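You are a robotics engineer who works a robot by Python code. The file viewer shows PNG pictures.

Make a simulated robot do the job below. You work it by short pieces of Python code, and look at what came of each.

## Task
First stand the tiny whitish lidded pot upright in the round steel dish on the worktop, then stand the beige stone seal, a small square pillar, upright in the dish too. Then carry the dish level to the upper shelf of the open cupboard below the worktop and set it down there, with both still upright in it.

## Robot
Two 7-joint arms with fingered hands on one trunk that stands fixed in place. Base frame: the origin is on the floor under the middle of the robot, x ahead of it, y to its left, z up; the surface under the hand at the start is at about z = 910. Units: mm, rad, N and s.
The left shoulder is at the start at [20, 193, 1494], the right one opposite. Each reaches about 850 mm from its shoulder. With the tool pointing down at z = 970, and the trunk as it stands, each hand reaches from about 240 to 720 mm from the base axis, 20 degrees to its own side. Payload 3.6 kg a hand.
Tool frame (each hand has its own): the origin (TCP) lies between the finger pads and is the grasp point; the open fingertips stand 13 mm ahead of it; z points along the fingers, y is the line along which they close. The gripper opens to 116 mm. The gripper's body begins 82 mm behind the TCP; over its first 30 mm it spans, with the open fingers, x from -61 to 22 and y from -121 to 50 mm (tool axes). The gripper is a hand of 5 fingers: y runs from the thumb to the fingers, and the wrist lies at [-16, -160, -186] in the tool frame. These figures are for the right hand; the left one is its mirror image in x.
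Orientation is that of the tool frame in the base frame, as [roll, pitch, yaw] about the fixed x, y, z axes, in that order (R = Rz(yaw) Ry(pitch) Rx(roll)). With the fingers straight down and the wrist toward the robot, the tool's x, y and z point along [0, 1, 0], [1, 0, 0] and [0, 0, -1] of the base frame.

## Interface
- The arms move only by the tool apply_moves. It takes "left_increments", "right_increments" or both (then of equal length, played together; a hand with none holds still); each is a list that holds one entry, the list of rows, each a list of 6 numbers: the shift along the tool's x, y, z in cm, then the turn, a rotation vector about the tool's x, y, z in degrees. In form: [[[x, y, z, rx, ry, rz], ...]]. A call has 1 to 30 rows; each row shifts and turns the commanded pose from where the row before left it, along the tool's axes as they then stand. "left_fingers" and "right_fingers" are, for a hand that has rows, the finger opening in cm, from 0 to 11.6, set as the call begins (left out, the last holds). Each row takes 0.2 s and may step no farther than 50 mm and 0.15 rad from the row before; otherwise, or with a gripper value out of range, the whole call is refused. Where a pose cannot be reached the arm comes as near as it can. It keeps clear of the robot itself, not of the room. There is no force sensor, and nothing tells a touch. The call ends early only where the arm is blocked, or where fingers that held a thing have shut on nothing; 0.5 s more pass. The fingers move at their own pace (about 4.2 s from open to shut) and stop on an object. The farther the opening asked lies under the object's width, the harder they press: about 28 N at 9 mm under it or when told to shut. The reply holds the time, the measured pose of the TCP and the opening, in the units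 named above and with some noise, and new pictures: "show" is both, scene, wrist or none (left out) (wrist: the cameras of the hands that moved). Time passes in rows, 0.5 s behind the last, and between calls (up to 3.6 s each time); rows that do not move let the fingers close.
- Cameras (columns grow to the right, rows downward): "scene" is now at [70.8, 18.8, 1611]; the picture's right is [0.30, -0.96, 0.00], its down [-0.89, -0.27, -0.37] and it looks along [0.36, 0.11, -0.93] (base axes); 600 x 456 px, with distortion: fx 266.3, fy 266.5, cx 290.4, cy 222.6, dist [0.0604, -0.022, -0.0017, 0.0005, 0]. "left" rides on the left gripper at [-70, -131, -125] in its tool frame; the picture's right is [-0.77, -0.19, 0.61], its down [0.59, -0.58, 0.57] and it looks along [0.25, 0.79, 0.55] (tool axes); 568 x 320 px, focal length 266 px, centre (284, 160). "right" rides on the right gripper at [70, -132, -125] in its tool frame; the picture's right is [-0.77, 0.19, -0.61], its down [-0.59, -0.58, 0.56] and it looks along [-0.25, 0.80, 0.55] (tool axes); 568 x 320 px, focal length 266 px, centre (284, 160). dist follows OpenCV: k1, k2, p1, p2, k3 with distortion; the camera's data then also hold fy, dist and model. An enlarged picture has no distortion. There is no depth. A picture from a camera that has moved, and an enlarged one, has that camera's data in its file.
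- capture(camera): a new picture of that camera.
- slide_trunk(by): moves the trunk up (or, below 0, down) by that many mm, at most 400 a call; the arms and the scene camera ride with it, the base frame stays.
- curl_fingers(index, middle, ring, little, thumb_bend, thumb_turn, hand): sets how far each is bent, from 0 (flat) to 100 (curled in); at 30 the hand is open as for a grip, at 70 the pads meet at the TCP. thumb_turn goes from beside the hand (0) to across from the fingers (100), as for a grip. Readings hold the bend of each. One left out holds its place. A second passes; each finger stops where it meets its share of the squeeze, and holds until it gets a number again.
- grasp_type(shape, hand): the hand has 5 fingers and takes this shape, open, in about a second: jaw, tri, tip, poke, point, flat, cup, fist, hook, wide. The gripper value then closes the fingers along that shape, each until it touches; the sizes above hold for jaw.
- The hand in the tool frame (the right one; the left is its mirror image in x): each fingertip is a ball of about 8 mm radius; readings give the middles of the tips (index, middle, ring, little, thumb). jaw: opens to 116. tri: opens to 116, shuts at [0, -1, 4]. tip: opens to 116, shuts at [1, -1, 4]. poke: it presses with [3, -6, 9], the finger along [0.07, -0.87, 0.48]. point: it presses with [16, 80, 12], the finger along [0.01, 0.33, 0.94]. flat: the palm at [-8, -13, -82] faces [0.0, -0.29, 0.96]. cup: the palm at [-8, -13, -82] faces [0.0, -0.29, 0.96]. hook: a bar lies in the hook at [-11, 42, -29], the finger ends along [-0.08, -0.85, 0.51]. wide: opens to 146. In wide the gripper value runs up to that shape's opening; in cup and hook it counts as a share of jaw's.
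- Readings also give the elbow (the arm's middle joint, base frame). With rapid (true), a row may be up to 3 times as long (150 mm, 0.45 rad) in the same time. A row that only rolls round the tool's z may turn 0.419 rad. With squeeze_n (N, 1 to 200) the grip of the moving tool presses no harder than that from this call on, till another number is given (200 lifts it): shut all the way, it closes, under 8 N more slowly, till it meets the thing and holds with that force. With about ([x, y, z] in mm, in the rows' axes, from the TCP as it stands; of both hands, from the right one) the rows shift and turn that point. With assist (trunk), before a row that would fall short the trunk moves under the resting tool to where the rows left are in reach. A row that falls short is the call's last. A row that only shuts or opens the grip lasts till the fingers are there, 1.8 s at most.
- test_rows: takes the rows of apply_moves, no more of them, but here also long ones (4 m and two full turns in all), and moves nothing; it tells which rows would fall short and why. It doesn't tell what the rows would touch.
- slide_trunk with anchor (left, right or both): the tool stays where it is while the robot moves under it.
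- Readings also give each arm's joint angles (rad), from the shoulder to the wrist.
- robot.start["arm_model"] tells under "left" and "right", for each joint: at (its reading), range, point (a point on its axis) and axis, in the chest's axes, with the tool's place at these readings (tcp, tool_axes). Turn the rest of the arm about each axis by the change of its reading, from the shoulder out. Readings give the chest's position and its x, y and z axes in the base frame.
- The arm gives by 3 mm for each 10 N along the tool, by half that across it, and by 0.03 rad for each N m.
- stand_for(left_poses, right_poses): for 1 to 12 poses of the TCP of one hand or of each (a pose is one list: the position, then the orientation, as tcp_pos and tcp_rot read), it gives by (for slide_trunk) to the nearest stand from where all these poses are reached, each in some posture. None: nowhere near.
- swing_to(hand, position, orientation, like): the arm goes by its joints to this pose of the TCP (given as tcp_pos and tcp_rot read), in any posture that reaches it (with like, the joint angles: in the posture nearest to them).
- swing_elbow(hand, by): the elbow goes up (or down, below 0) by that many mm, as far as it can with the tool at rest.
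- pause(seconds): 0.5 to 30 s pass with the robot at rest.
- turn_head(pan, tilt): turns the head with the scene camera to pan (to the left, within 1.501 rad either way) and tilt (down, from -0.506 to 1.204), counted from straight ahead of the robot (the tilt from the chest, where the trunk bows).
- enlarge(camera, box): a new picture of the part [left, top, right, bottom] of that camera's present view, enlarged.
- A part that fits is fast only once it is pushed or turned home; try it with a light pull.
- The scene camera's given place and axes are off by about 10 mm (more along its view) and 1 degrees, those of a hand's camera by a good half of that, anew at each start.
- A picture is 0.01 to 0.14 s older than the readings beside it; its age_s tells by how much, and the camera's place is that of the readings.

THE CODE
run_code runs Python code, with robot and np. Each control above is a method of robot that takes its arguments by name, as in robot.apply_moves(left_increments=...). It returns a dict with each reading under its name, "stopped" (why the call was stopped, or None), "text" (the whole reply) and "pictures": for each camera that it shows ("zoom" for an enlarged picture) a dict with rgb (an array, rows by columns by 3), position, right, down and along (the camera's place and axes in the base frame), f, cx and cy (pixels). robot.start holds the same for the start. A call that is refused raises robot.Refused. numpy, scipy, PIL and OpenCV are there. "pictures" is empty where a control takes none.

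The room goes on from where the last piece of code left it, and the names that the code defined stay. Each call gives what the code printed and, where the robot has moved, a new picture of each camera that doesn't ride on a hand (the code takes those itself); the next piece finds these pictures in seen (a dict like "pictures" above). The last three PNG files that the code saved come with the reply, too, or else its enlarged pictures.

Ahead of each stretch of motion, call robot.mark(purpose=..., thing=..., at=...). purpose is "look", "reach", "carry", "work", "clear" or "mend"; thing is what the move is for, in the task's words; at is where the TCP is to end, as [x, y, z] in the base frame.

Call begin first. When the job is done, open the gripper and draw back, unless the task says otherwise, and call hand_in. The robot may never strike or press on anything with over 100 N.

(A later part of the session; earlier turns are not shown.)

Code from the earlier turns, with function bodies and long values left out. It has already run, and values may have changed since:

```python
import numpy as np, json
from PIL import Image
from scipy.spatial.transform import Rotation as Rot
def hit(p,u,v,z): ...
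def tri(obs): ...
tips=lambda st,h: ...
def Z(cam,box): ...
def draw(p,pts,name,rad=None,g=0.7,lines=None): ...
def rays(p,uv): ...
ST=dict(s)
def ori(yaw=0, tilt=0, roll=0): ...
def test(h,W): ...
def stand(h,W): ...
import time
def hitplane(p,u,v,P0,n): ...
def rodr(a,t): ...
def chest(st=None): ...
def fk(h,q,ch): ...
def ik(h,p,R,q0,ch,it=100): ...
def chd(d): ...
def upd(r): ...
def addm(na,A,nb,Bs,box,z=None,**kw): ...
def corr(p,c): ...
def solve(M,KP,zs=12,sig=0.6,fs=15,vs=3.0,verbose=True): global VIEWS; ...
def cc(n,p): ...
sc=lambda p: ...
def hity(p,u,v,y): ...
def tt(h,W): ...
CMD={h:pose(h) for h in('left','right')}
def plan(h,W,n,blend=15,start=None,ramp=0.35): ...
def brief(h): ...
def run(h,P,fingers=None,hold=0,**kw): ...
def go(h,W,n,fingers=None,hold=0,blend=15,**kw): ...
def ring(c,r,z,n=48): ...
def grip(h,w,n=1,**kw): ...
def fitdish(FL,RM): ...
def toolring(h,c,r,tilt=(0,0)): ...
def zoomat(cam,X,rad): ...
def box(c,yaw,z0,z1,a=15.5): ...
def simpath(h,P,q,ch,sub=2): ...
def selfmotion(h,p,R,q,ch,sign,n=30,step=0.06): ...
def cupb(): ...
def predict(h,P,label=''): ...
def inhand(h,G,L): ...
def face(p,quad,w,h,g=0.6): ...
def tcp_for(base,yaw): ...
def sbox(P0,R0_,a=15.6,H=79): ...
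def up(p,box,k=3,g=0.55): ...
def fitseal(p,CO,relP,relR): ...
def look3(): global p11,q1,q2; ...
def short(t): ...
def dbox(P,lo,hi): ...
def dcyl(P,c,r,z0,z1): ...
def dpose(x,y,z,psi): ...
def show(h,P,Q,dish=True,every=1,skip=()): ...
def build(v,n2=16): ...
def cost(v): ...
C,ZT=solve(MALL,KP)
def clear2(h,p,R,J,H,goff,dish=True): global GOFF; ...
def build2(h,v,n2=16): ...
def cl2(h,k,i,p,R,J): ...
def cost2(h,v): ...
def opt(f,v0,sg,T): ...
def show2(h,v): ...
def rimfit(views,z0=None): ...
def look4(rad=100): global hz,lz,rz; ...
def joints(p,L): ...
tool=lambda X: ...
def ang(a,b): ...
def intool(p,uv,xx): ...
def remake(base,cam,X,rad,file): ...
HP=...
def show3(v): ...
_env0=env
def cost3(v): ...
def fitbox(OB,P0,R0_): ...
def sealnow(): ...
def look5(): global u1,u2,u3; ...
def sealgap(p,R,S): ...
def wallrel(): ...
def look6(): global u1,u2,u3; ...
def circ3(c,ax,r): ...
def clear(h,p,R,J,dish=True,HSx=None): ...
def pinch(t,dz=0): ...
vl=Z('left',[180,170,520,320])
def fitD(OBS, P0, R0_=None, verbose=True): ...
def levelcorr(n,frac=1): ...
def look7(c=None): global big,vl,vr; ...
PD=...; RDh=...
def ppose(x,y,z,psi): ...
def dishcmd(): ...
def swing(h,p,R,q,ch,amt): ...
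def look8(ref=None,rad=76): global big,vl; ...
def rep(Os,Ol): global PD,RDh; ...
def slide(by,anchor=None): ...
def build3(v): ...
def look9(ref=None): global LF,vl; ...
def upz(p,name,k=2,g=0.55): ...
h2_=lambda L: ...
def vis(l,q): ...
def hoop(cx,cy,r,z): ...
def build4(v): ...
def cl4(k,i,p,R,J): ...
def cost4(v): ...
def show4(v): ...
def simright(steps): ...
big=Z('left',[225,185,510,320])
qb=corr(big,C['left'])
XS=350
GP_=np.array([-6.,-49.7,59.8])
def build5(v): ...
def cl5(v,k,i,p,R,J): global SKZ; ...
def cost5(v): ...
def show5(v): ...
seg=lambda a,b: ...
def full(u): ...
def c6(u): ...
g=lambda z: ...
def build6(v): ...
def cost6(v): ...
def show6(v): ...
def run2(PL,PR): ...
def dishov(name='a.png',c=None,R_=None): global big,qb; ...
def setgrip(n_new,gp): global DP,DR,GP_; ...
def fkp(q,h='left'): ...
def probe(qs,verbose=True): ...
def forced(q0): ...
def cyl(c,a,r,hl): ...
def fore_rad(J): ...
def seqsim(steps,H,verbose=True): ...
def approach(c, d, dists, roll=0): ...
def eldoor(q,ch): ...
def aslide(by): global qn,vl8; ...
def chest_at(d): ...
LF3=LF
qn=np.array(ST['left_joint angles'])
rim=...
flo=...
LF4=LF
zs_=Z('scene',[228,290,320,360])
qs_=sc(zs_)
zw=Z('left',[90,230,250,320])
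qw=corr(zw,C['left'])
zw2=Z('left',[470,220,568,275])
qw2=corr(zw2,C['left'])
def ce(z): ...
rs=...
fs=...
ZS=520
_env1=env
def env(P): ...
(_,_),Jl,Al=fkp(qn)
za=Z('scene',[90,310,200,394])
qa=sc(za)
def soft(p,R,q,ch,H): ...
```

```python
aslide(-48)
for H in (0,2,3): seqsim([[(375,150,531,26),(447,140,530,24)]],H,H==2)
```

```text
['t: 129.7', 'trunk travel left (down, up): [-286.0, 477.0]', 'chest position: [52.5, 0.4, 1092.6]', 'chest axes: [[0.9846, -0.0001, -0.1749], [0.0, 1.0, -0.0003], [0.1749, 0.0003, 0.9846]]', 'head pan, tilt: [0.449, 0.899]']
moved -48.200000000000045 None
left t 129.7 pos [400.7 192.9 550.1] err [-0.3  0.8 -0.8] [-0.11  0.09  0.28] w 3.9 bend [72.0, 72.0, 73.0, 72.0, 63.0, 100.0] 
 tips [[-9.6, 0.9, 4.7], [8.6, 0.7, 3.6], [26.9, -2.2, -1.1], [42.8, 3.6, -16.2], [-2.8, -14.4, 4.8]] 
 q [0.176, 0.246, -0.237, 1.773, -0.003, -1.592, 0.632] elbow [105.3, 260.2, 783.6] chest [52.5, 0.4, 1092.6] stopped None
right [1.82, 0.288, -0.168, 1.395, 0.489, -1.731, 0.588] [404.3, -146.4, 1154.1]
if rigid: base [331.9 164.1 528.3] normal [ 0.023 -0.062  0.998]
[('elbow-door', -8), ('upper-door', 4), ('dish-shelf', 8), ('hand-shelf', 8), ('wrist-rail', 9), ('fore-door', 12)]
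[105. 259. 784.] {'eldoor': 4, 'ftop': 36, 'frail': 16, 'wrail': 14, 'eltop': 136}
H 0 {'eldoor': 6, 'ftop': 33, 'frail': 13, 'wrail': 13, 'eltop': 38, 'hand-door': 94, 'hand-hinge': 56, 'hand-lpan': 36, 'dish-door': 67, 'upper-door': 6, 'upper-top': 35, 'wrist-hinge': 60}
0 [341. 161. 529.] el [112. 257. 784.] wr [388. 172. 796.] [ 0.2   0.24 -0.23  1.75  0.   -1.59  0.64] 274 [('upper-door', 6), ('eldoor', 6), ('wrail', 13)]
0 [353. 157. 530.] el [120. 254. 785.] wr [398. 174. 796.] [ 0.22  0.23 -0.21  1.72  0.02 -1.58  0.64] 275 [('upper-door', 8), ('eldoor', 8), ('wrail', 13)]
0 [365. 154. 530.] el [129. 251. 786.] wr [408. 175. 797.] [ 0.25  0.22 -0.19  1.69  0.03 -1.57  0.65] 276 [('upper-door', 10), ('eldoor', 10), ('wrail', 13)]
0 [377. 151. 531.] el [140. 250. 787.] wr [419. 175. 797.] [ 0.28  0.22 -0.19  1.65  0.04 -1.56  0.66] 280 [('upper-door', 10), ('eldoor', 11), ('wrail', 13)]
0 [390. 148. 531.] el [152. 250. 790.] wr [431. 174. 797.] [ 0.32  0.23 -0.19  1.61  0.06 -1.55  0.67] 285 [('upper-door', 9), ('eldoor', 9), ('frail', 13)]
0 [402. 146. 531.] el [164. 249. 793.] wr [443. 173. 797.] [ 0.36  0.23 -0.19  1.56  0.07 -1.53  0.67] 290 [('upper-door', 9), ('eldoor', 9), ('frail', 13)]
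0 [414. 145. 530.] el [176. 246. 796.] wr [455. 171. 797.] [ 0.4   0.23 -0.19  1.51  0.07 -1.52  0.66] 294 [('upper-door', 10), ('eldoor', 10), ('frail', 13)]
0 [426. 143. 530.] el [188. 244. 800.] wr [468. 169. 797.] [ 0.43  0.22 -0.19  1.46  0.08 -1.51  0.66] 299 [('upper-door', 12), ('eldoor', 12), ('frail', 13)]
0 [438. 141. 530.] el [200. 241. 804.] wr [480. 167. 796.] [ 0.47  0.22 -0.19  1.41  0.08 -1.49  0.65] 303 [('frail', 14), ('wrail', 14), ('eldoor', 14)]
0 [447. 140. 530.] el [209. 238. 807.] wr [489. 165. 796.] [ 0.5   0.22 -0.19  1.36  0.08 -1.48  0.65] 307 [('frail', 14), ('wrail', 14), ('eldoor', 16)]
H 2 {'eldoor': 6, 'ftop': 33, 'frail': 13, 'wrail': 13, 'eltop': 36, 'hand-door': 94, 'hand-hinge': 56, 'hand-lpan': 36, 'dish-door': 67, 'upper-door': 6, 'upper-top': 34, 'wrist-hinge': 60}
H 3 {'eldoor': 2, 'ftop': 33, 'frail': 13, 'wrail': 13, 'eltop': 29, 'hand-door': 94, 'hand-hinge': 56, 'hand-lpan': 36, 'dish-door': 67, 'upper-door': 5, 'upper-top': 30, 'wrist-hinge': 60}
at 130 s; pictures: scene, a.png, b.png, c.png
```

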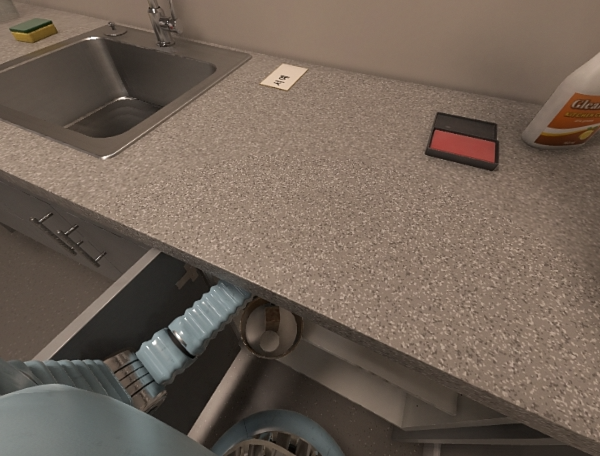

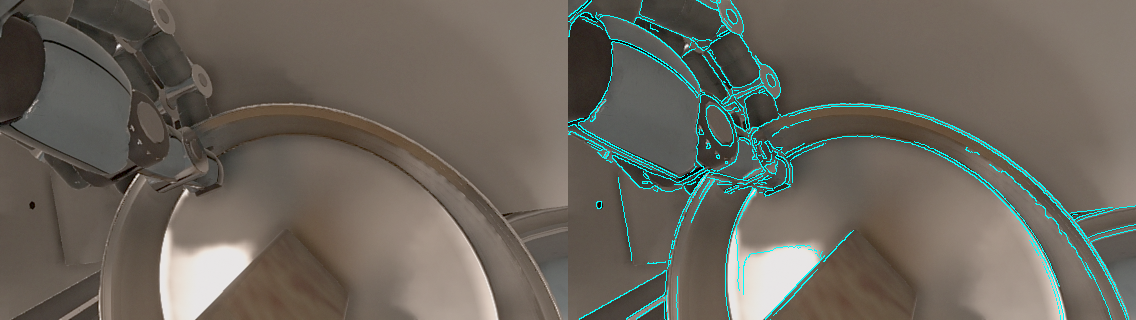

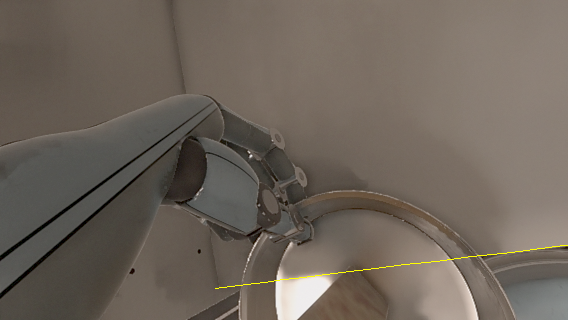

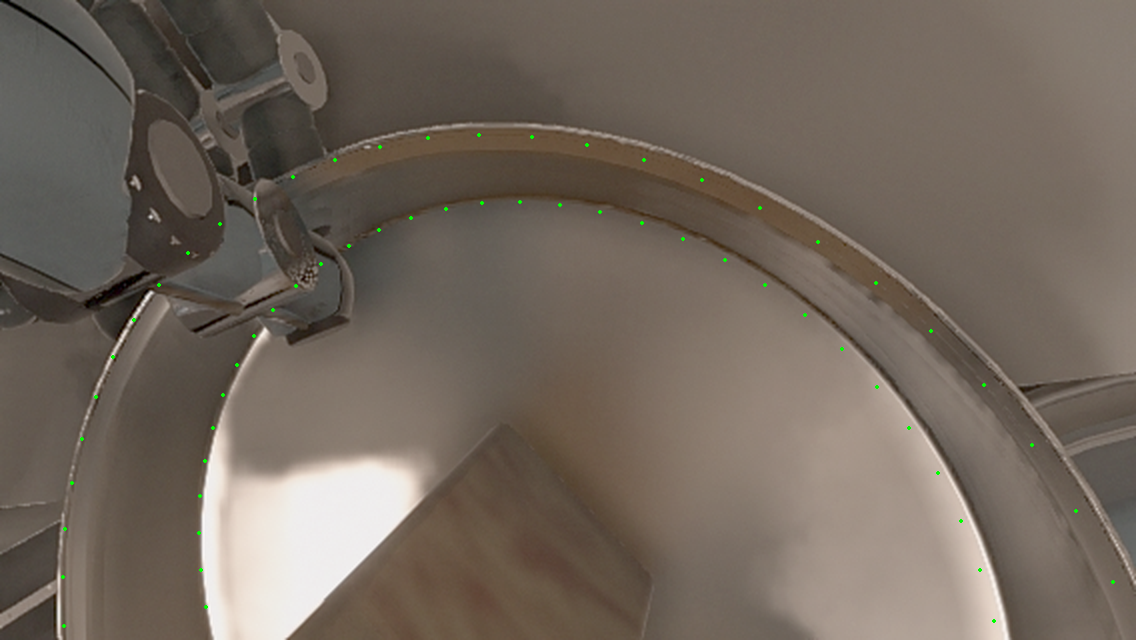

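```python
setgrip([0.04,-0.567,-0.822],[-7.7,-49.4,59.6])
def hp(c,psi,rad,h,tilt,az=None):
    az=np.radians(psi if az is None else az);return np.array([c[0]+rad*np.cos(az),c[1]+rad*np.sin(az),ZS+h]),ori(psi,tilt,0)
def pathsim(P,q,H,c=None,verbose=True):
    ch=chest();worst={}
    for p,R in P[1:]:
        q=soft(p,R,ik('left',p,R,q,ch)[0],ch,H);J=fk('left',q,ch)[2];cl=eldoor(q,ch);c2=clear2('left',p,R,J,HP,GP_,False)
        for n in ('hand-door','hand-hinge','hand-lpan','hand-rpan','hand-rail','hand-top','hand-skirt','fore-skirt','upper-door','upper-top','wrist-hinge','elbow-hinge'): cl[n]=c2[n]
        if c is not None:
            X=p+R.apply(HP2[:,:3]);cl['seal']=(dcyl(X,c[:2],27,ZS,ZS+92)-HP2[:,3]).min();cl['shelf']=(X[:,2]-HP2[:,3]).min()-ZS+10
        for n,x in cl.items(): worst[n]=round(min(worst.get(n,999),x))
        if verbose: print(np.round(p),'el',np.round(J[3]),'wr',np.round(J[5]),np.round(q,2),round(fore_rad(J)),[(n,round(x)) for x,n in sorted([(x,n) for n,x in cl.items()])[:4]])
    print('H',H,{k:v for k,v in worst.items() if v<45});return q
HP2=np.vstack([HP,[0,-25,-22,12],[0,-16,4,9],[-9,15,5,8],[10,15,4,8],[28,16,0,8]])
SKZ=540
PL=plan('left',[ppose(368,150,531,25),ppose(449,125,530,22)],9,ramp=.45)
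for H in (0,2,3): qe_=pathsim(PL,qn,H,verbose=False)
qe_=pathsim(PL,qn,2,verbose=False)
c=np.array([449,125,520.]);p0=ppose(449,125,519,22);print(np.round(p0[0]),(p0[1]*ori(22,-34.5,0).inv()).as_rotvec(degrees=True))
PRt=plan('left',[hp(c,22,80,44,-22,28),hp(c,20,88,62,-10,26),hp(c,10,130,85,0,-15),hp(c,0,170,90,0,-70),(np.array([330,-130,590.]),ori(-15,-15,0))],20,start=p0,ramp=.1)
for H in (0,2): pathsim(PRt,qe_,H,c,H==2)
```

```text
H 0 {'eldoor': 5, 'ftop': 33, 'frail': 13, 'wrail': 13, 'eltop': 35, 'hand-lpan': 36, 'upper-door': 4, 'upper-top': 32, 'elbow-hinge': 22}
H 2 {'eldoor': 5, 'ftop': 33, 'frail': 13, 'wrail': 13, 'eltop': 31, 'hand-lpan': 36, 'upper-door': 4, 'upper-top': 30, 'elbow-hinge': 17}
H 3 {'eldoor': 0, 'ftop': 33, 'frail': 13, 'wrail': 13, 'eltop': 22, 'hand-lpan': 36, 'upper-door': 3, 'upper-top': 25, 'elbow-hinge': 6}
H 2 {'eldoor': 5, 'ftop': 33, 'frail': 13, 'wrail': 13, 'eltop': 31, 'hand-lpan': 36, 'upper-door': 4, 'upper-top': 30, 'elbow-hinge': 17}
[517. 156. 540.] [ 2.11439128  0.89546012 -2.94248772]
H 0 {'eldoor': 12, 'ftop': 23, 'frail': 11, 'wrail': 1, 'eltop': 37, 'hand-rail': 43, 'fore-skirt': -32, 'upper-door': 13, 'upper-top': 35, 'elbow-hinge': 21, 'seal': 24, 'shelf': 12}
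[517. 157. 543.] el [208. 234. 806.] wr [485. 153. 787.] [ 0.5   0.21 -0.22  1.35  0.08 -1.42  0.66] 303 [('shelf', 12), ('eldoor', 19), ('upper-door', 20), ('elbow-hinge', 21)]
[519. 160. 554.] el [187. 244. 799.] wr [460. 150. 793.] [ 0.43  0.23 -0.26  1.48  0.03 -1.38  0.73] 299 [('eldoor', 10), ('upper-door', 11), ('wrail', 15), ('frail', 17)]
[522. 163. 568.] el [163. 249. 793.] wr [433. 145. 797.] [ 0.36  0.24 -0.29  1.59 -0.08 -1.32  0.79] 290 [('eldoor', 7), ('wrail', 9), ('upper-door', 9), ('frail', 13)]
[529. 160. 580.] el [146. 252. 789.] wr [411. 135. 795.] [ 0.3   0.24 -0.34  1.66 -0.19 -1.24  0.84] 284 [('eldoor', 5), ('upper-door', 8), ('wrail', 8), ('frail', 15)]
[541. 143. 589.] el [149. 250. 789.] wr [407. 119. 793.] [ 0.32  0.25 -0.39  1.66 -0.25 -1.19  0.87] 284 [('eldoor', 5), ('wrail', 8), ('upper-door', 9), ('frail', 17)]
[555. 121. 596.] el [160. 249. 792.] wr [409. 102. 793.] [ 0.35  0.25 -0.46  1.64 -0.28 -1.15  0.91] 288 [('eldoor', 4), ('wrail', 8), ('upper-door', 9), ('frail', 17)]
[568.  98. 602.] el [173. 248. 795.] wr [411.  84. 792.] [ 0.39  0.26 -0.52  1.61 -0.31 -1.12  0.95] 294 [('eldoor', 3), ('wrail', 8), ('upper-door', 9), ('frail', 18)]
[563.  71. 606.] el [178. 246. 797.] wr [403.  64. 792.] [ 0.41  0.26 -0.6   1.62 -0.33 -1.13  0.99] 294 [('eldoor', 4), ('wrail', 7), ('upper-door', 11), ('frail', 18)]
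[549.  44. 607.] el [182. 245. 798.] wr [389.  43. 793.] [ 0.43  0.27 -0.69  1.64 -0.34 -1.16  1.04] 292 [('eldoor', 4), ('wrail', 6), ('upper-door', 11), ('frail', 17)]
[535.  18. 608.] el [187. 243. 799.] wr [375.  23. 794.] [ 0.46  0.27 -0.78  1.65 -0.34 -1.2   1.09] 289 [('wrail', 5), ('eldoor', 5), ('upper-door', 12), ('frail', 16)]
[521.  -8. 609.] el [196. 240. 802.] wr [361.   2. 795.] [ 0.49  0.27 -0.87  1.66 -0.34 -1.24  1.15] 286 [('wrail', 3), ('eldoor', 9), ('frail', 15), ('upper-door', 15)]
[505. -33. 609.] el [204. 236. 805.] wr [346. -16. 797.] [ 0.52  0.26 -0.95  1.67 -0.34 -1.28  1.19] 280 [('wrail', 2), ('frail', 13), ('eldoor', 14), ('upper-door', 19)]
[481. -49. 607.] el [207. 235. 806.] wr [329. -28. 800.] [ 0.54  0.27 -1.02  1.7  -0.31 -1.32  1.21] 273 [('wrail', -1), ('frail', 11), ('eldoor', 16), ('upper-door', 19)]
[456. -62. 604.] el [208. 234. 806.] wr [312. -37. 802.] [ 0.55  0.27 -1.08  1.73 -0.27 -1.36  1.22] 264 [('wrail', 3), ('frail', 13), ('eldoor', 18), ('upper-door', 20)]
[431. -76. 601.] el [212. 231. 808.] wr [295. -46. 805.] [ 0.56  0.26 -1.14  1.76 -0.23 -1.41  1.24] 255 [('wrail', 13), ('elbow-hinge', 19), ('frail', 20), ('eldoor', 22)]
[405. -89. 599.] el [218. 227. 810.] wr [279. -56. 807.] [ 0.59  0.26 -1.21  1.78 -0.19 -1.44  1.27] 246 [('elbow-hinge', 17), ('ftop', 23), ('wrail', 25), ('upper-door', 26)]
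[ 380. -103.  596.] el [224. 221. 812.] wr [263. -66. 809.] [ 0.62  0.24 -1.28  1.79 -0.15 -1.48  1.3 ] 237 [('elbow-hinge', 17), ('upper-top', 20), ('ftop', 23), ('eltop', 27)]
[ 355. -117.  593.] el [233. 213. 816.] wr [247. -76. 810.] [ 0.66  0.22 -1.35  1.79 -0.1  -1.5   1.34] 228 [('upper-top', 12), ('elbow-hinge', 18), ('eltop', 20), ('ftop', 28)]
[ 334. -128.  591.] el [238. 205. 818.] wr [234. -85. 811.] [ 0.68  0.2  -1.4   1.79 -0.06 -1.52  1.37] 220 [('upper-top', 7), ('eltop', 15), ('elbow-hinge', 22), ('ftop', 34)]
[ 330. -130.  590.] el [240. 202. 819.] wr [231. -87. 811.] [ 0.69  0.2  -1.42  1.79 -0.05 -1.52  1.38] 219 [('upper-top', 6), ('eltop', 13), ('elbow-hinge', 23), ('ftop', 35)]
H 2 {'eldoor': 3, 'ftop': 23, 'frail': 11, 'wrail': -1, 'eltop': 13, 'hand-rail': 43, 'upper-door': 8, 'upper-top': 6, 'elbow-hinge': 17, 'seal': 24, 'shelf': 12}
at 130 s; pictures: none, as the robot has not moved
```

```python
def clr(p,R,q,ch,c,lifted,H2_=None):
    H2_=HP2 if H2_ is None else H2_
    J=fk('left',q,ch)[2];cl=eldoor(q,ch);c2=clear2('left',p,R,J,HP,GP_,False)
    for n in ('hand-door','hand-hinge','hand-lpan','hand-rpan','hand-rail','hand-top','hand-skirt','fore-skirt','upper-top','wrist-hinge'): cl[n]=c2[n]
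    cl['upper-door']=c2['upper-door']+5;cl['elbow-hinge']=c2['elbow-hinge']+8;cl['eldoor']+=3
    if c is not None:
        X=p+R.apply(H2_[:,:3]);cl['seal']=(dcyl(X,c[:2],27,ZS,ZS+92)-H2_[:,3]).min()-3
        if lifted: cl['rim']=(dcyl(X,c[:2],76,ZS,ZS+40)-H2_[:,3]).min()+5;cl['shelf']=(dbox(X,[XS,-263,ZS-18],[885,309,ZS])-H2_[:,3]).min()
    return cl,J
def build7(v):
    ye,pe,h1,t1,p1,r1,x2,y2,z2,p2,t2,r2,y3,z3,p3,t3,r3=v;c=np.array([449,ye,ZS])
    PL=plan('left',[ppose(368,151,531,25),ppose(449,ye,530,pe)],4,ramp=.05);p0=ppose(449,ye,519,pe)
    w1=(hp(c,pe,86,h1,0,pe+4)[0],ori(p1,t1,r1))
    P1=plan('left',[w1],3,start=p0,ramp=.05);P2=plan('left',[(np.array([x2,y2,z2]),ori(p2,t2,r2)),(np.array([300,y3,z3]),ori(p3,t3,r3))],10,start=w1,ramp=.05)
    return c,[PL,P1,P2]
def cost7(v,verbose=False):
    c,PP=build7(v);q=qn;ch=chest();cost=0;X=[]
    for k,P in enumerate(PP):
        for p,R in P[1:]:
            q=soft(p,R,ik('left',p,R,q,ch)[0],ch,2);cl,J=clr(p,R,q,ch,c if k else None,k==2)
            a=np.array(list(cl.values()));cost+=(np.maximum(24-a,0)**3).sum()/10+max(250-fore_rad(J),0)**2;X.append(np.r_[p,(R*ori(0,-30,0).inv()).as_rotvec()*200])
            if verbose: print(k,np.round(p),'el',np.round(J[3]),'wr',np.round(J[5]),np.round(q,2),[(n,round(x)) for x,n in sorted([(x,n) for n,x in cl.items()])[:4]])
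    return cost+2*np.linalg.norm(np.diff(X,axis=0),axis=1).sum()+max(56-v[2],0)**2*50+max(abs(v[4]-v[1])-6,0)**2*20+max(abs(v[5])-8,0)**2*20
print(np.round(ori(0,-30,20).apply([0,0,1]),2))
v0=[145,20,58,-14,18,0,500,40,585,10,-15,-20,40,585,10,-20,-20]
t0=time.time();print(cost7(v0),time.time()-t0)
V11=opt(cost7,v0,[10,4,2,4,4,3,15,12,8,8,6,6,12,8,8,6,6],50);cost7(V11,True)
```

```text
[-0.5   0.3  -0.81]
19964.557855953226 0.10017585754394531
8135.990684603609 [140.  18.  55. -18.  23.  -9. 554.  20. 606.  -2.  -4. -35.  -9. 594.   4. -32. -21.] [ 5.7  3.2  2.1  2.8  2.2  2.7 27.   9.7  6.4  3.   4.1  4.1 14.2 11.8  4.4  5.1  3.4]
0 [427. 187. 552.] el [124. 254. 785.] wr [403. 178. 797.] [ 0.23  0.23 -0.19  1.71  0.04 -1.56  0.64] [('eldoor', 11), ('upper-door', 12), ('frail', 13), ('wrail', 13)]
0 [459. 180. 552.] el [152. 249. 790.] wr [433. 177. 797.] [ 0.32  0.22 -0.18  1.6   0.07 -1.53  0.62] [('frail', 13), ('eldoor', 14), ('wrail', 14), ('upper-door', 15)]
0 [491. 172. 552.] el [184. 245. 799.] wr [464. 171. 796.] [ 0.42  0.22 -0.19  1.48  0.1  -1.49  0.59] [('frail', 14), ('eldoor', 14), ('wrail', 15), ('upper-door', 16)]
0 [519. 166. 551.] el [212. 238. 809.] wr [492. 165. 796.] [ 0.51  0.22 -0.19  1.35  0.12 -1.45  0.55] [('frail', 14), ('wrail', 15), ('eldoor', 18), ('upper-door', 20)]
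1 [522. 168. 552.] el [189. 244. 800.] wr [469. 172. 792.] [ 0.44  0.22 -0.18  1.44  0.09 -1.36  0.61] [('eldoor', 15), ('upper-door', 17), ('frail', 18), ('wrail', 19)]
1 [525. 170. 564.] el [164. 248. 793.] wr [445. 178. 796.] [ 0.36  0.23 -0.17  1.55  0.06 -1.29  0.67] [('eldoor', 13), ('frail', 14), ('wrail', 14), ('upper-door', 14)]
1 [529. 172. 575.] el [142. 250. 788.] wr [423. 182. 797.] [ 0.29  0.22 -0.16  1.64  0.02 -1.21  0.73] [('wrail', 12), ('frail', 13), ('eldoor', 14), ('upper-door', 14)]
2 [533. 144. 581.] el [137. 250. 787.] wr [417. 177. 795.] [ 0.27  0.22 -0.18  1.66  0.09 -1.12  0.7 ] [('eldoor', 15), ('frail', 15), ('upper-door', 15), ('wrail', 17)]
2 [539. 107. 588.] el [133. 249. 786.] wr [411. 170. 789.] [ 0.26  0.22 -0.21  1.65  0.18 -1.    0.66] [('eldoor', 15), ('upper-door', 16), ('frail', 21), ('rim', 25)]
2 [546.  69. 596.] el [133. 250. 786.] wr [409. 163. 778.] [ 0.26  0.22 -0.25  1.62  0.3  -0.86  0.6 ] [('eldoor', 14), ('upper-door', 16), ('frail', 32), ('wrail', 36)]
2 [551.  32. 603.] el [139. 251. 787.] wr [410. 153. 765.] [ 0.28  0.23 -0.29  1.57  0.44 -0.72  0.51] [('eldoor', 11), ('upper-door', 14), ('wrail', 45), ('frail', 45)]
2 [513.  15. 604.] el [117. 250. 784.] wr [385. 142. 772.] [ 0.22  0.23 -0.33  1.67  0.42 -0.79  0.52] [('eldoor', 13), ('upper-door', 17), ('wrail', 38), ('frail', 38)]
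2 [468.  10. 602.] el [ 92. 250. 781.] wr [356. 132. 784.] [ 0.14  0.22 -0.36  1.8   0.35 -0.93  0.57] [('eldoor', 15), ('upper-door', 19), ('frail', 26), ('wrail', 27)]
2 [423.   5. 600.] el [ 69. 249. 781.] wr [329. 122. 795.] [ 0.07  0.22 -0.4   1.91  0.3  -1.05  0.61] [('frail', 15), ('eldoor', 17), ('upper-door', 22), ('wrail', 23)]
2 [378.  -0. 598.] el [ 49. 250. 782.] wr [301. 110. 804.] [ 0.02  0.23 -0.46  2.    0.24 -1.16  0.65] [('frail', 17), ('eldoor', 18), ('wrail', 19), ('upper-door', 23)]
2 [333.  -5. 596.] el [ 30. 250. 784.] wr [275.  98. 812.] [-0.04  0.23 -0.52  2.07  0.19 -1.26  0.69] [('ftop', 19), ('eldoor', 19), ('upper-door', 25), ('wrail', 26)]
2 [300.  -9. 594.] el [ 17. 250. 786.] wr [256.  89. 816.] [-0.08  0.23 -0.57  2.11  0.16 -1.33  0.72] [('ftop', 19), ('eldoor', 19), ('upper-door', 25), ('wrail', 38)]
at 130 s; pictures: none, as the robot has not moved
```

```python
robot.mark(purpose='carry',thing='round steel dish',at=[519,168,540])
PL=plan('left',[ppose(368,151,531,24),ppose(449,141,529,19)],10,ramp=.45,blend=20)
Q=predict('left',PL,'L')
r=run('left',PL);vl8=vl;look9(vl8);dishov('c.png')
qn=np.array(ST['left_joint angles']);print(np.round(fkp(qn)[1][3]),{k:round(x) for k,x in eldoor(qn,chest()).items()})
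```

```text
L elbow min [106. 238. 784.] max [211. 259. 808.] end [211. 238. 808.] [ 0.51  0.22 -0.18  1.35  0.11 -1.44  0.55] err 0.0
["left joints allow a turn about the tool's z of: [1.047, -0.873]"]
left t 132.1 pos [518.7 171.5 549.4] err [-0.   3.3 -0.9] [-0.11  0.37  0.53] w 3.2 bend [72.0, 72.0, 73.0, 72.0, 63.0, 100.0] 
 tips [[-9.9, 0.3, 4.5], [9.4, 2.8, 4.1], [26.9, -2.2, -1.1], [42.8, 3.6, -16.2], [-1.4, -14.7, 4.0]] 
 q [0.508, 0.213, -0.168, 1.344, 0.108, -1.447, 0.55] elbow [211.8, 236.5, 810.6] chest [52.5, 0.3, 1092.6] stopped None
if rigid: base [449.1 143.6 528.6] normal [0.006 0.002 1.   ]
[('fore-rail', 2), ('elbow-door', 4), ('hand-shelf', 8), ('dish-shelf', 9), ('wrist-rail', 9), ('fore-hinge', 12)]
[211. 237. 808.] {'eldoor': 17, 'ftop': 36, 'frail': 16, 'wrail': 17, 'eltop': 34}
at 132 s; pictures: scene, a.png, b.png, c.png
```

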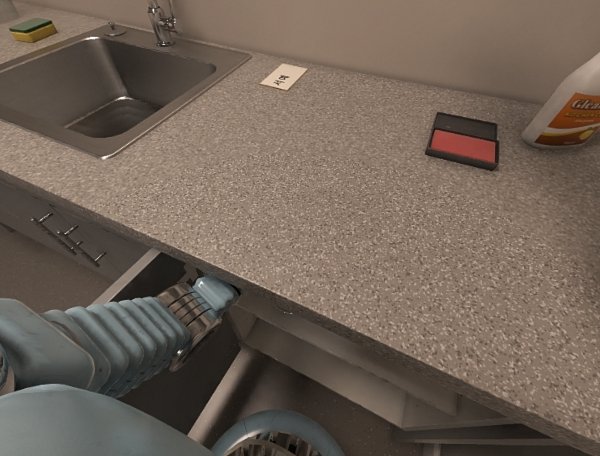

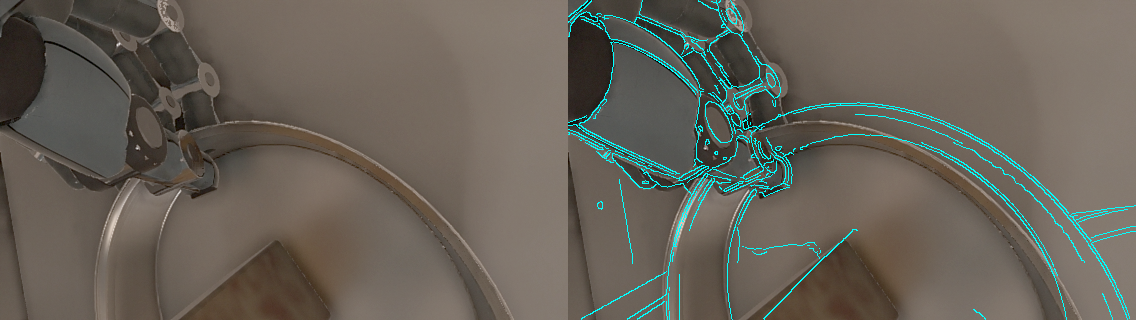

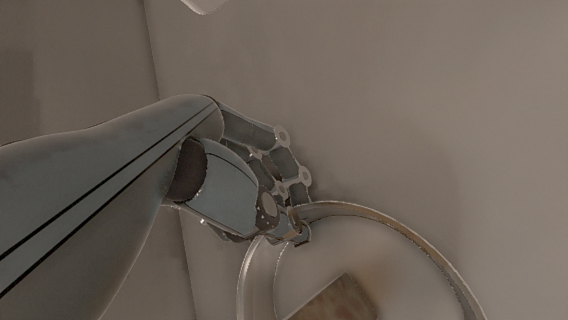

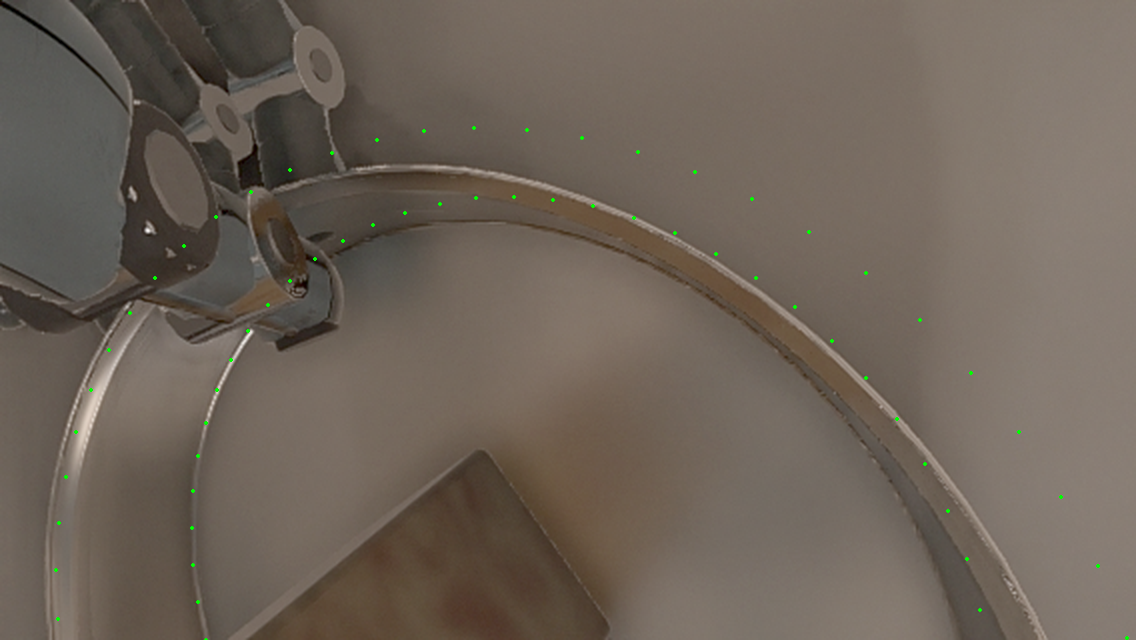

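```python
rim=np.array([(47,560),(62,445),(107,340),(300,183),(410,167),(560,187),(700,247),(800,320),(900,420),(980,525),(1035,620)])/2
flo=np.array([(203,630),(192,530),(206,422),(243,340),(335,252),(420,227),(510,223),(650,264),(760,335),(850,425),(915,525),(955,625)])/2
rep([],[(qb,'rim',rim),(qb,'floor',flo)])
setgrip([0.10,-0.565,-0.819],[-5.5,-48.5,59.5])
PL=plan('left',[ppose(449,142,519.5,19)],6,ramp=.45)
Q=predict('left',PL,'L')
r=run('left',PL);vl8=vl;look9(vl8);dishov('c.png')
```

```text
base [446.6 146.1 532.1] normal [-0.009  0.142  0.99 ] tilt 8.2 toward 94 rms 0.24 sd [0.3 0.4 1.1 0.5 0.6]
   tips r,h [[74.0, 14.4], [76.7, 16.9], [79.3, 26.9], [96.8, 39.1], [61.3, 24.4]] in tool [ -4.5 -52.8  57.8] [ 0.178 -0.538 -0.824]
L elbow min [211. 228. 808.] max [218. 236. 810.] end [218. 228. 810.] [ 0.54  0.19 -0.21  1.29  0.05 -1.44  0.58] err 0.0
["left joints allow a turn about the tool's z of: [1.047, -0.698]"]
left t 133.5 pos [520.8 167.  543.2] err [1.9 1.4 1.8] [0.19 0.15 0.01] w 3.2 bend [72.0, 72.0, 73.0, 72.0, 63.0, 100.0] 
 tips [[-9.9, -0.4, 3.7], [9.4, 2.8, 4.1], [26.9, -2.2, -1.1], [42.8, 3.6, -16.2], [-1.4, -14.7, 4.0]] 
 q [0.543, 0.222, -0.243, 1.292, 0.082, -1.447, 0.606] elbow [220.7, 233.7, 811.0] chest [53.3, 0.3, 1093.4] stopped None
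if rigid: base [450.8 143.5 521.4] normal [ 0.003 -0.003  1.   ]
[('fore-rail', 1), ('dish-shelf', 1), ('hand-shelf', 2), ('elbow-door', 5), ('elbow-hinge', 9), ('elbow-top', 12)]
at 134 s; pictures: scene, a.png, b.png, c.png
```

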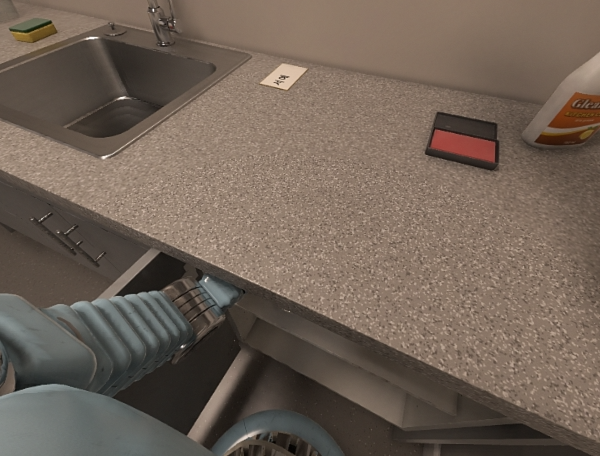

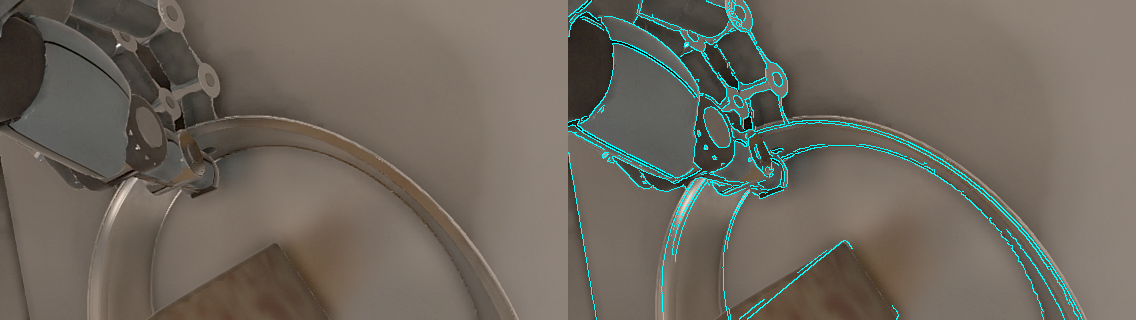

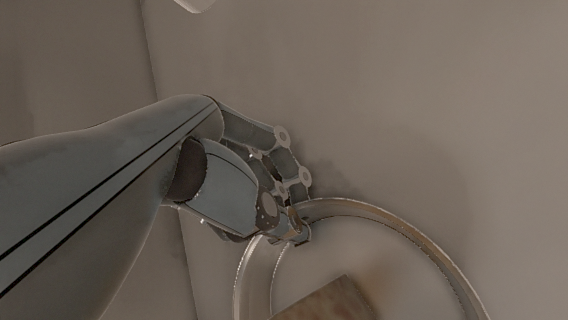

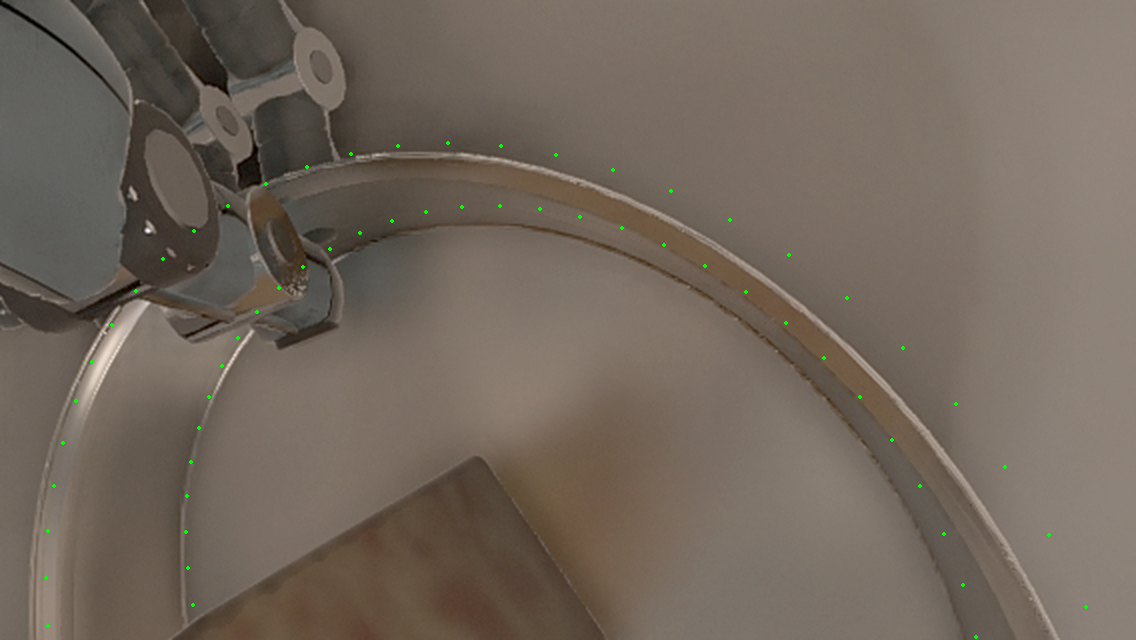

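```python
rim=np.array([(31,580),(48,450),(100,335),(300,170),(420,154),(560,175),(700,234),(800,304),(900,398),(980,505),(1043,615)])/2
flo=np.array([(186,620),(183,530),(201,425),(243,340),(345,254),(420,231),(510,225),(650,266),(760,336),(850,425),(915,520),(962,625)])/2
rep([],[(qb,'rim',rim),(qb,'floor',flo)]);big_=big
dishov('c.png',PD,RDh)
for u,v in [(475,457)]: print('seal corner',hit(qb,u/2,v/2,PD[2]+12))
# direction of the seal's long edge against the vertical
d=rays(qb,np.array([(470,458),(178,636)])/2);nrm=np.cross(d[0],d[1]);nrm/=np.linalg.norm(nrm);print('edge plane',nrm,np.degrees(np.arcsin(nrm[2])),np.degrees(np.arcsin(nrm@RDh.apply([0,0,1]))))
zs_=Z('scene',[255,292,325,345]);qs_=sc(zs_);Image.fromarray((255*(zs_['rgb']/255.)**.5).astype(np.uint8)).resize((1200,912),Image.LANCZOS).save('b.png')
zf=Z('left',[230,150,370,229]);Image.fromarray(ce(zf)).resize((1136,640),Image.LANCZOS).save('a.png')
```

```text
base [447.7 143.9 529.2] normal [0.082 0.078 0.994] tilt 6.5 toward 44 rms 0.23 sd [0.3 0.5 1.2 0.6 0.6]
   tips r,h [[73.4, 17.1], [76.1, 18.3], [78.1, 27.9], [94.9, 40.6], [60.1, 25.0]] in tool [ -3.5 -55.2  54.9] [ 0.155 -0.477 -0.865]
seal corner [474.57308382 140.14114316 541.20087854]
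edge plane [ 0.94830284  0.30273211 -0.09526272] -5.466441245991757 0.3580517093361013
at 134 s; pictures: c.png, b.png, a.png
```

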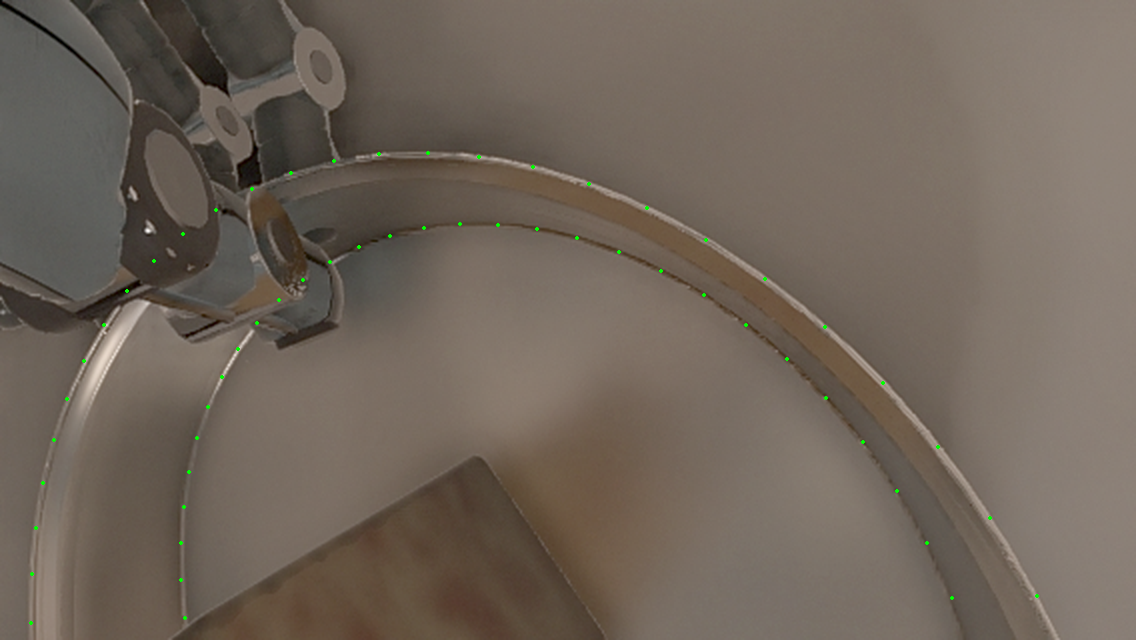

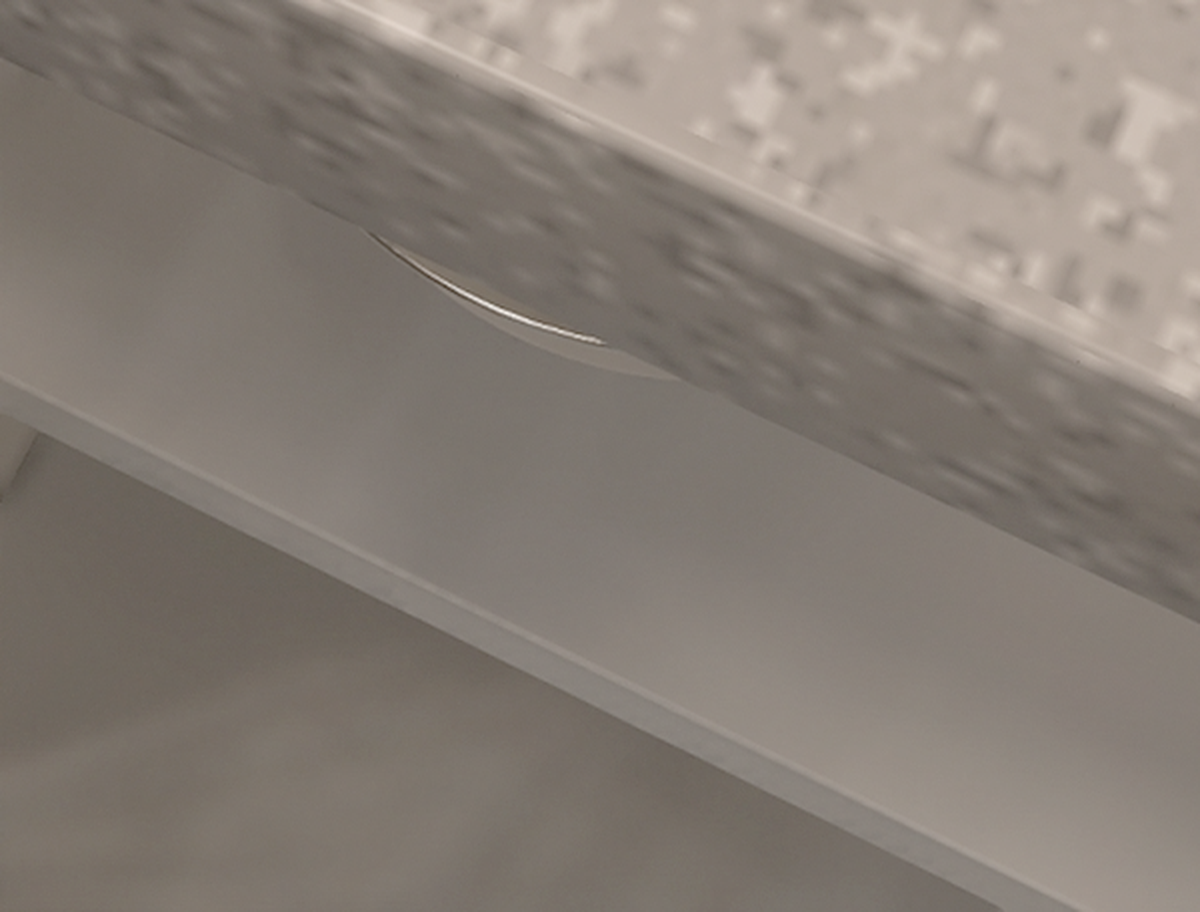

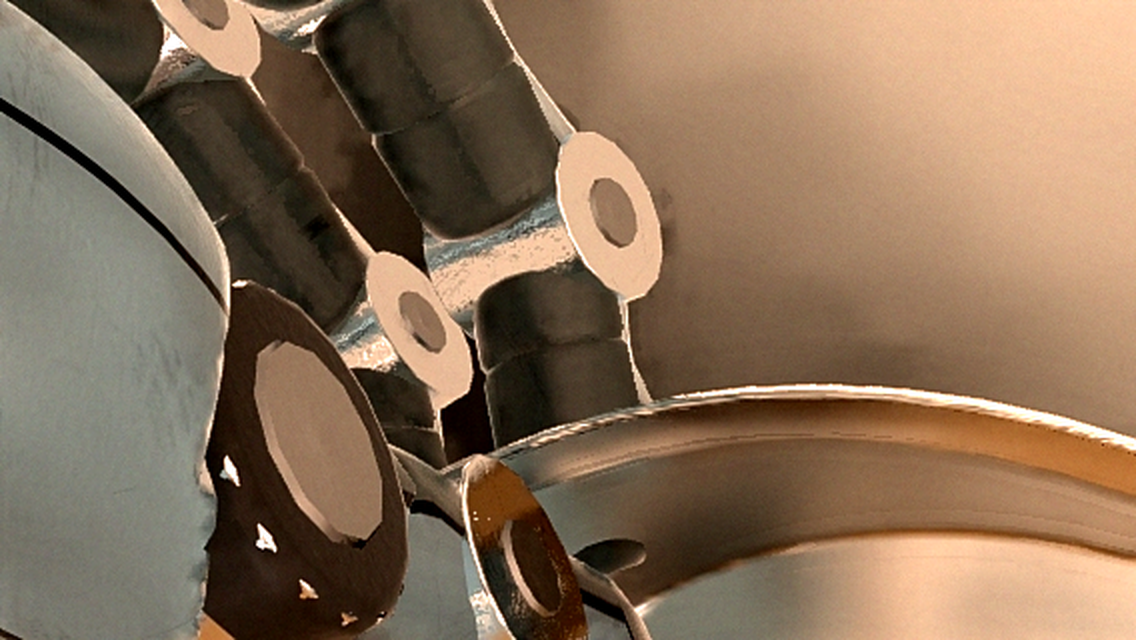

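```python
p,R=CMD['left'];f=np.array([np.cos(np.radians(19)),np.sin(np.radians(19)),0])
PL=plan('left',[(p+[-0.5,0,3.5],Rot.from_rotvec(f*np.radians(2.5))*R)],6,ramp=.4)
print(np.round((PL[-1][1]).apply([0.155,-0.56,-0.81]),3))
r=run('left',PL);vl8=vl;look9(vl8);dishov('c.png',np.array([446,141,522.]),Rot.identity())
```

```text
[-0.002  0.012  0.997]
["left joints allow a turn about the tool's z of: [1.222, -0.698]"]
left t 134.9 pos [519.  167.7 542.9] err [ 0.6  2.1 -2. ] [-0.14  0.34  0.07] w 2.8 bend [72.0, 72.0, 73.0, 72.0, 63.0, 100.0] 
 tips [[-10.3, 0.3, 4.5], [6.5, 1.3, 4.4], [26.9, -2.2, -1.1], [42.8, 3.6, -16.2], [-1.4, -15.0, 4.2]] 
 q [0.56, 0.213, -0.262, 1.274, 0.051, -1.477, 0.62] elbow [227.2, 230.7, 814.5] chest [53.6, 0.5, 1093.3] stopped None
if rigid: base [448.7 144.9 521.5] normal [ 0.02  -0.039  0.999]
[('fore-rail', 0), ('hand-shelf', 1), ('dish-shelf', 2), ('elbow-top', 8), ('elbow-hinge', 8), ('elbow-door', 8)]
at 135 s; pictures: scene, a.png, b.png, c.png
```

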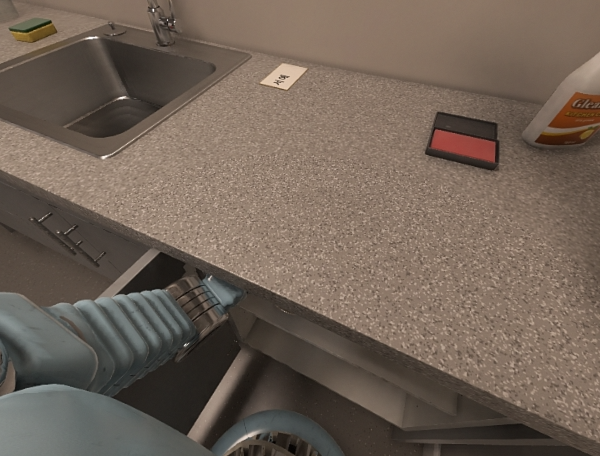

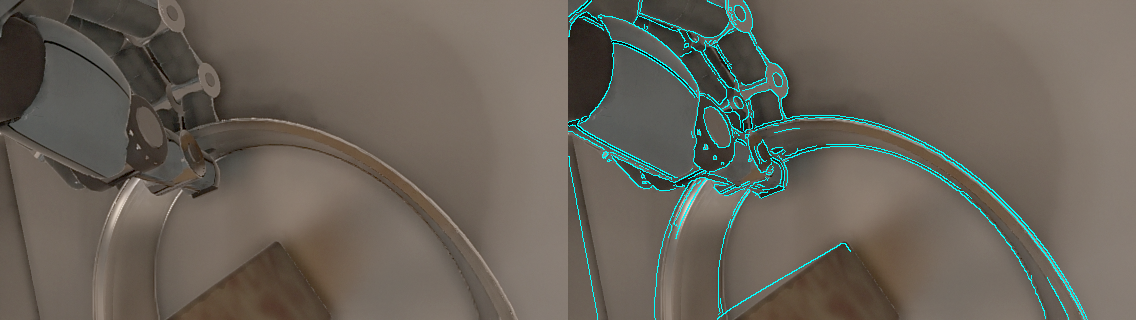

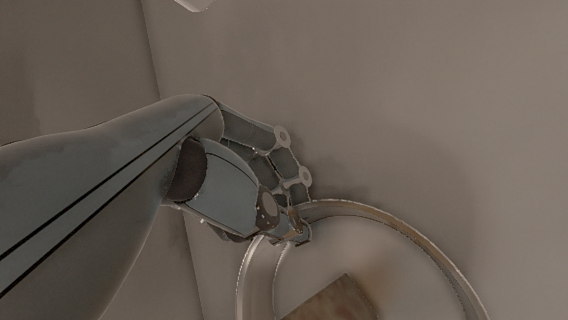

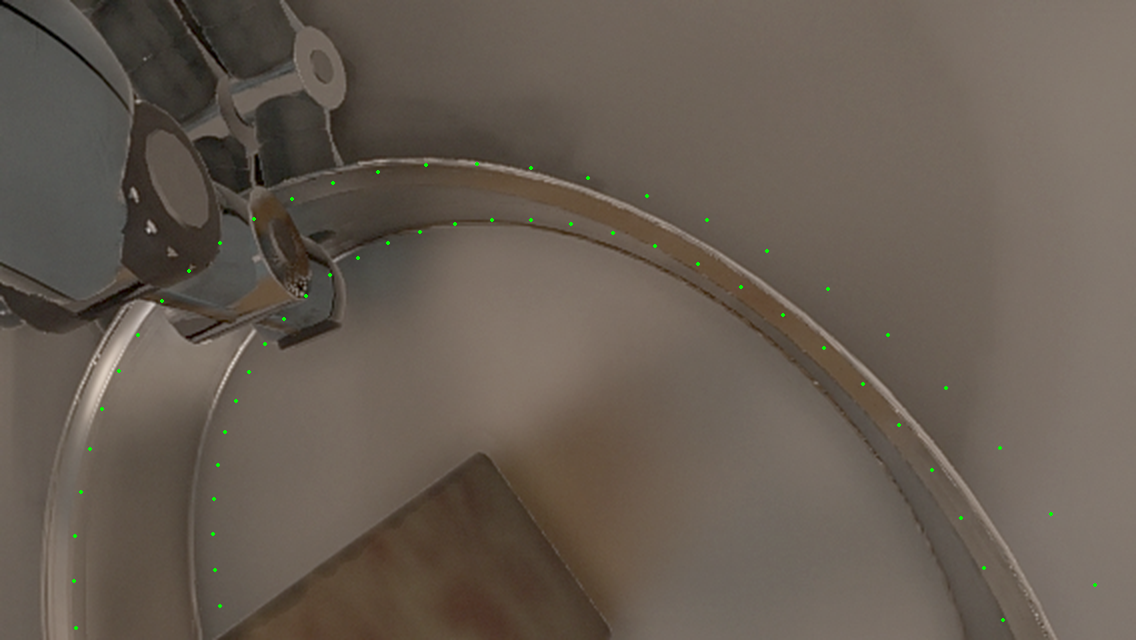

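```python
rim=np.array([(42,580),(59,448),(107,335),(300,175),(420,159),(560,180),(700,239),(800,310),(900,407),(980,515),(1040,618)])/2
flo=np.array([(199,625),(191,530),(207,423),(245,340),(345,252),(420,228),(510,223),(650,262),(760,331),(850,420),(915,513),(962,625)])/2
rep([],[(qb,'rim',rim),(qb,'floor',flo)])
dishov('c.png',PD,RDh)
print('seal corner',hit(qb,481/2,453/2,PD[2]+12))
d=rays(qb,np.array([(476,454),(218,637)])/2);nrm=np.cross(d[0],d[1]);nrm/=np.linalg.norm(nrm);print('edge plane',nrm,np.degrees(np.arcsin(nrm[2])),np.degrees(np.arcsin(nrm@RDh.apply([0,0,1]))))
print(np.round(tips(ST,'left'),1))
```

```text
base [446.5 144.5 528. ] normal [0.06  0.055 0.997] tilt 4.6 toward 43 rms 0.22 sd [0.3 0.5 1.1 0.6 0.6]
   tips r,h [[73.3, 14.7], [74.1, 17.3], [78.2, 27.3], [95.3, 40.0], [59.8, 24.3]] in tool [ -4.3 -53.9  55.6] [ 0.178 -0.505 -0.845]
seal corner [472.74537891 140.51935985 539.96036385]
edge plane [ 0.92974211  0.36152551 -0.0698492 ] -4.005326048064106 0.3188505901793021
[[519.4 157.8 537.6]
 [515.6 174.1 539.5]
 [510.6 192.7 548.9]
 [519.5 210.3 560.1]
 [505.5 161.6 547.8]]
at 135 s; pictures: c.png
```

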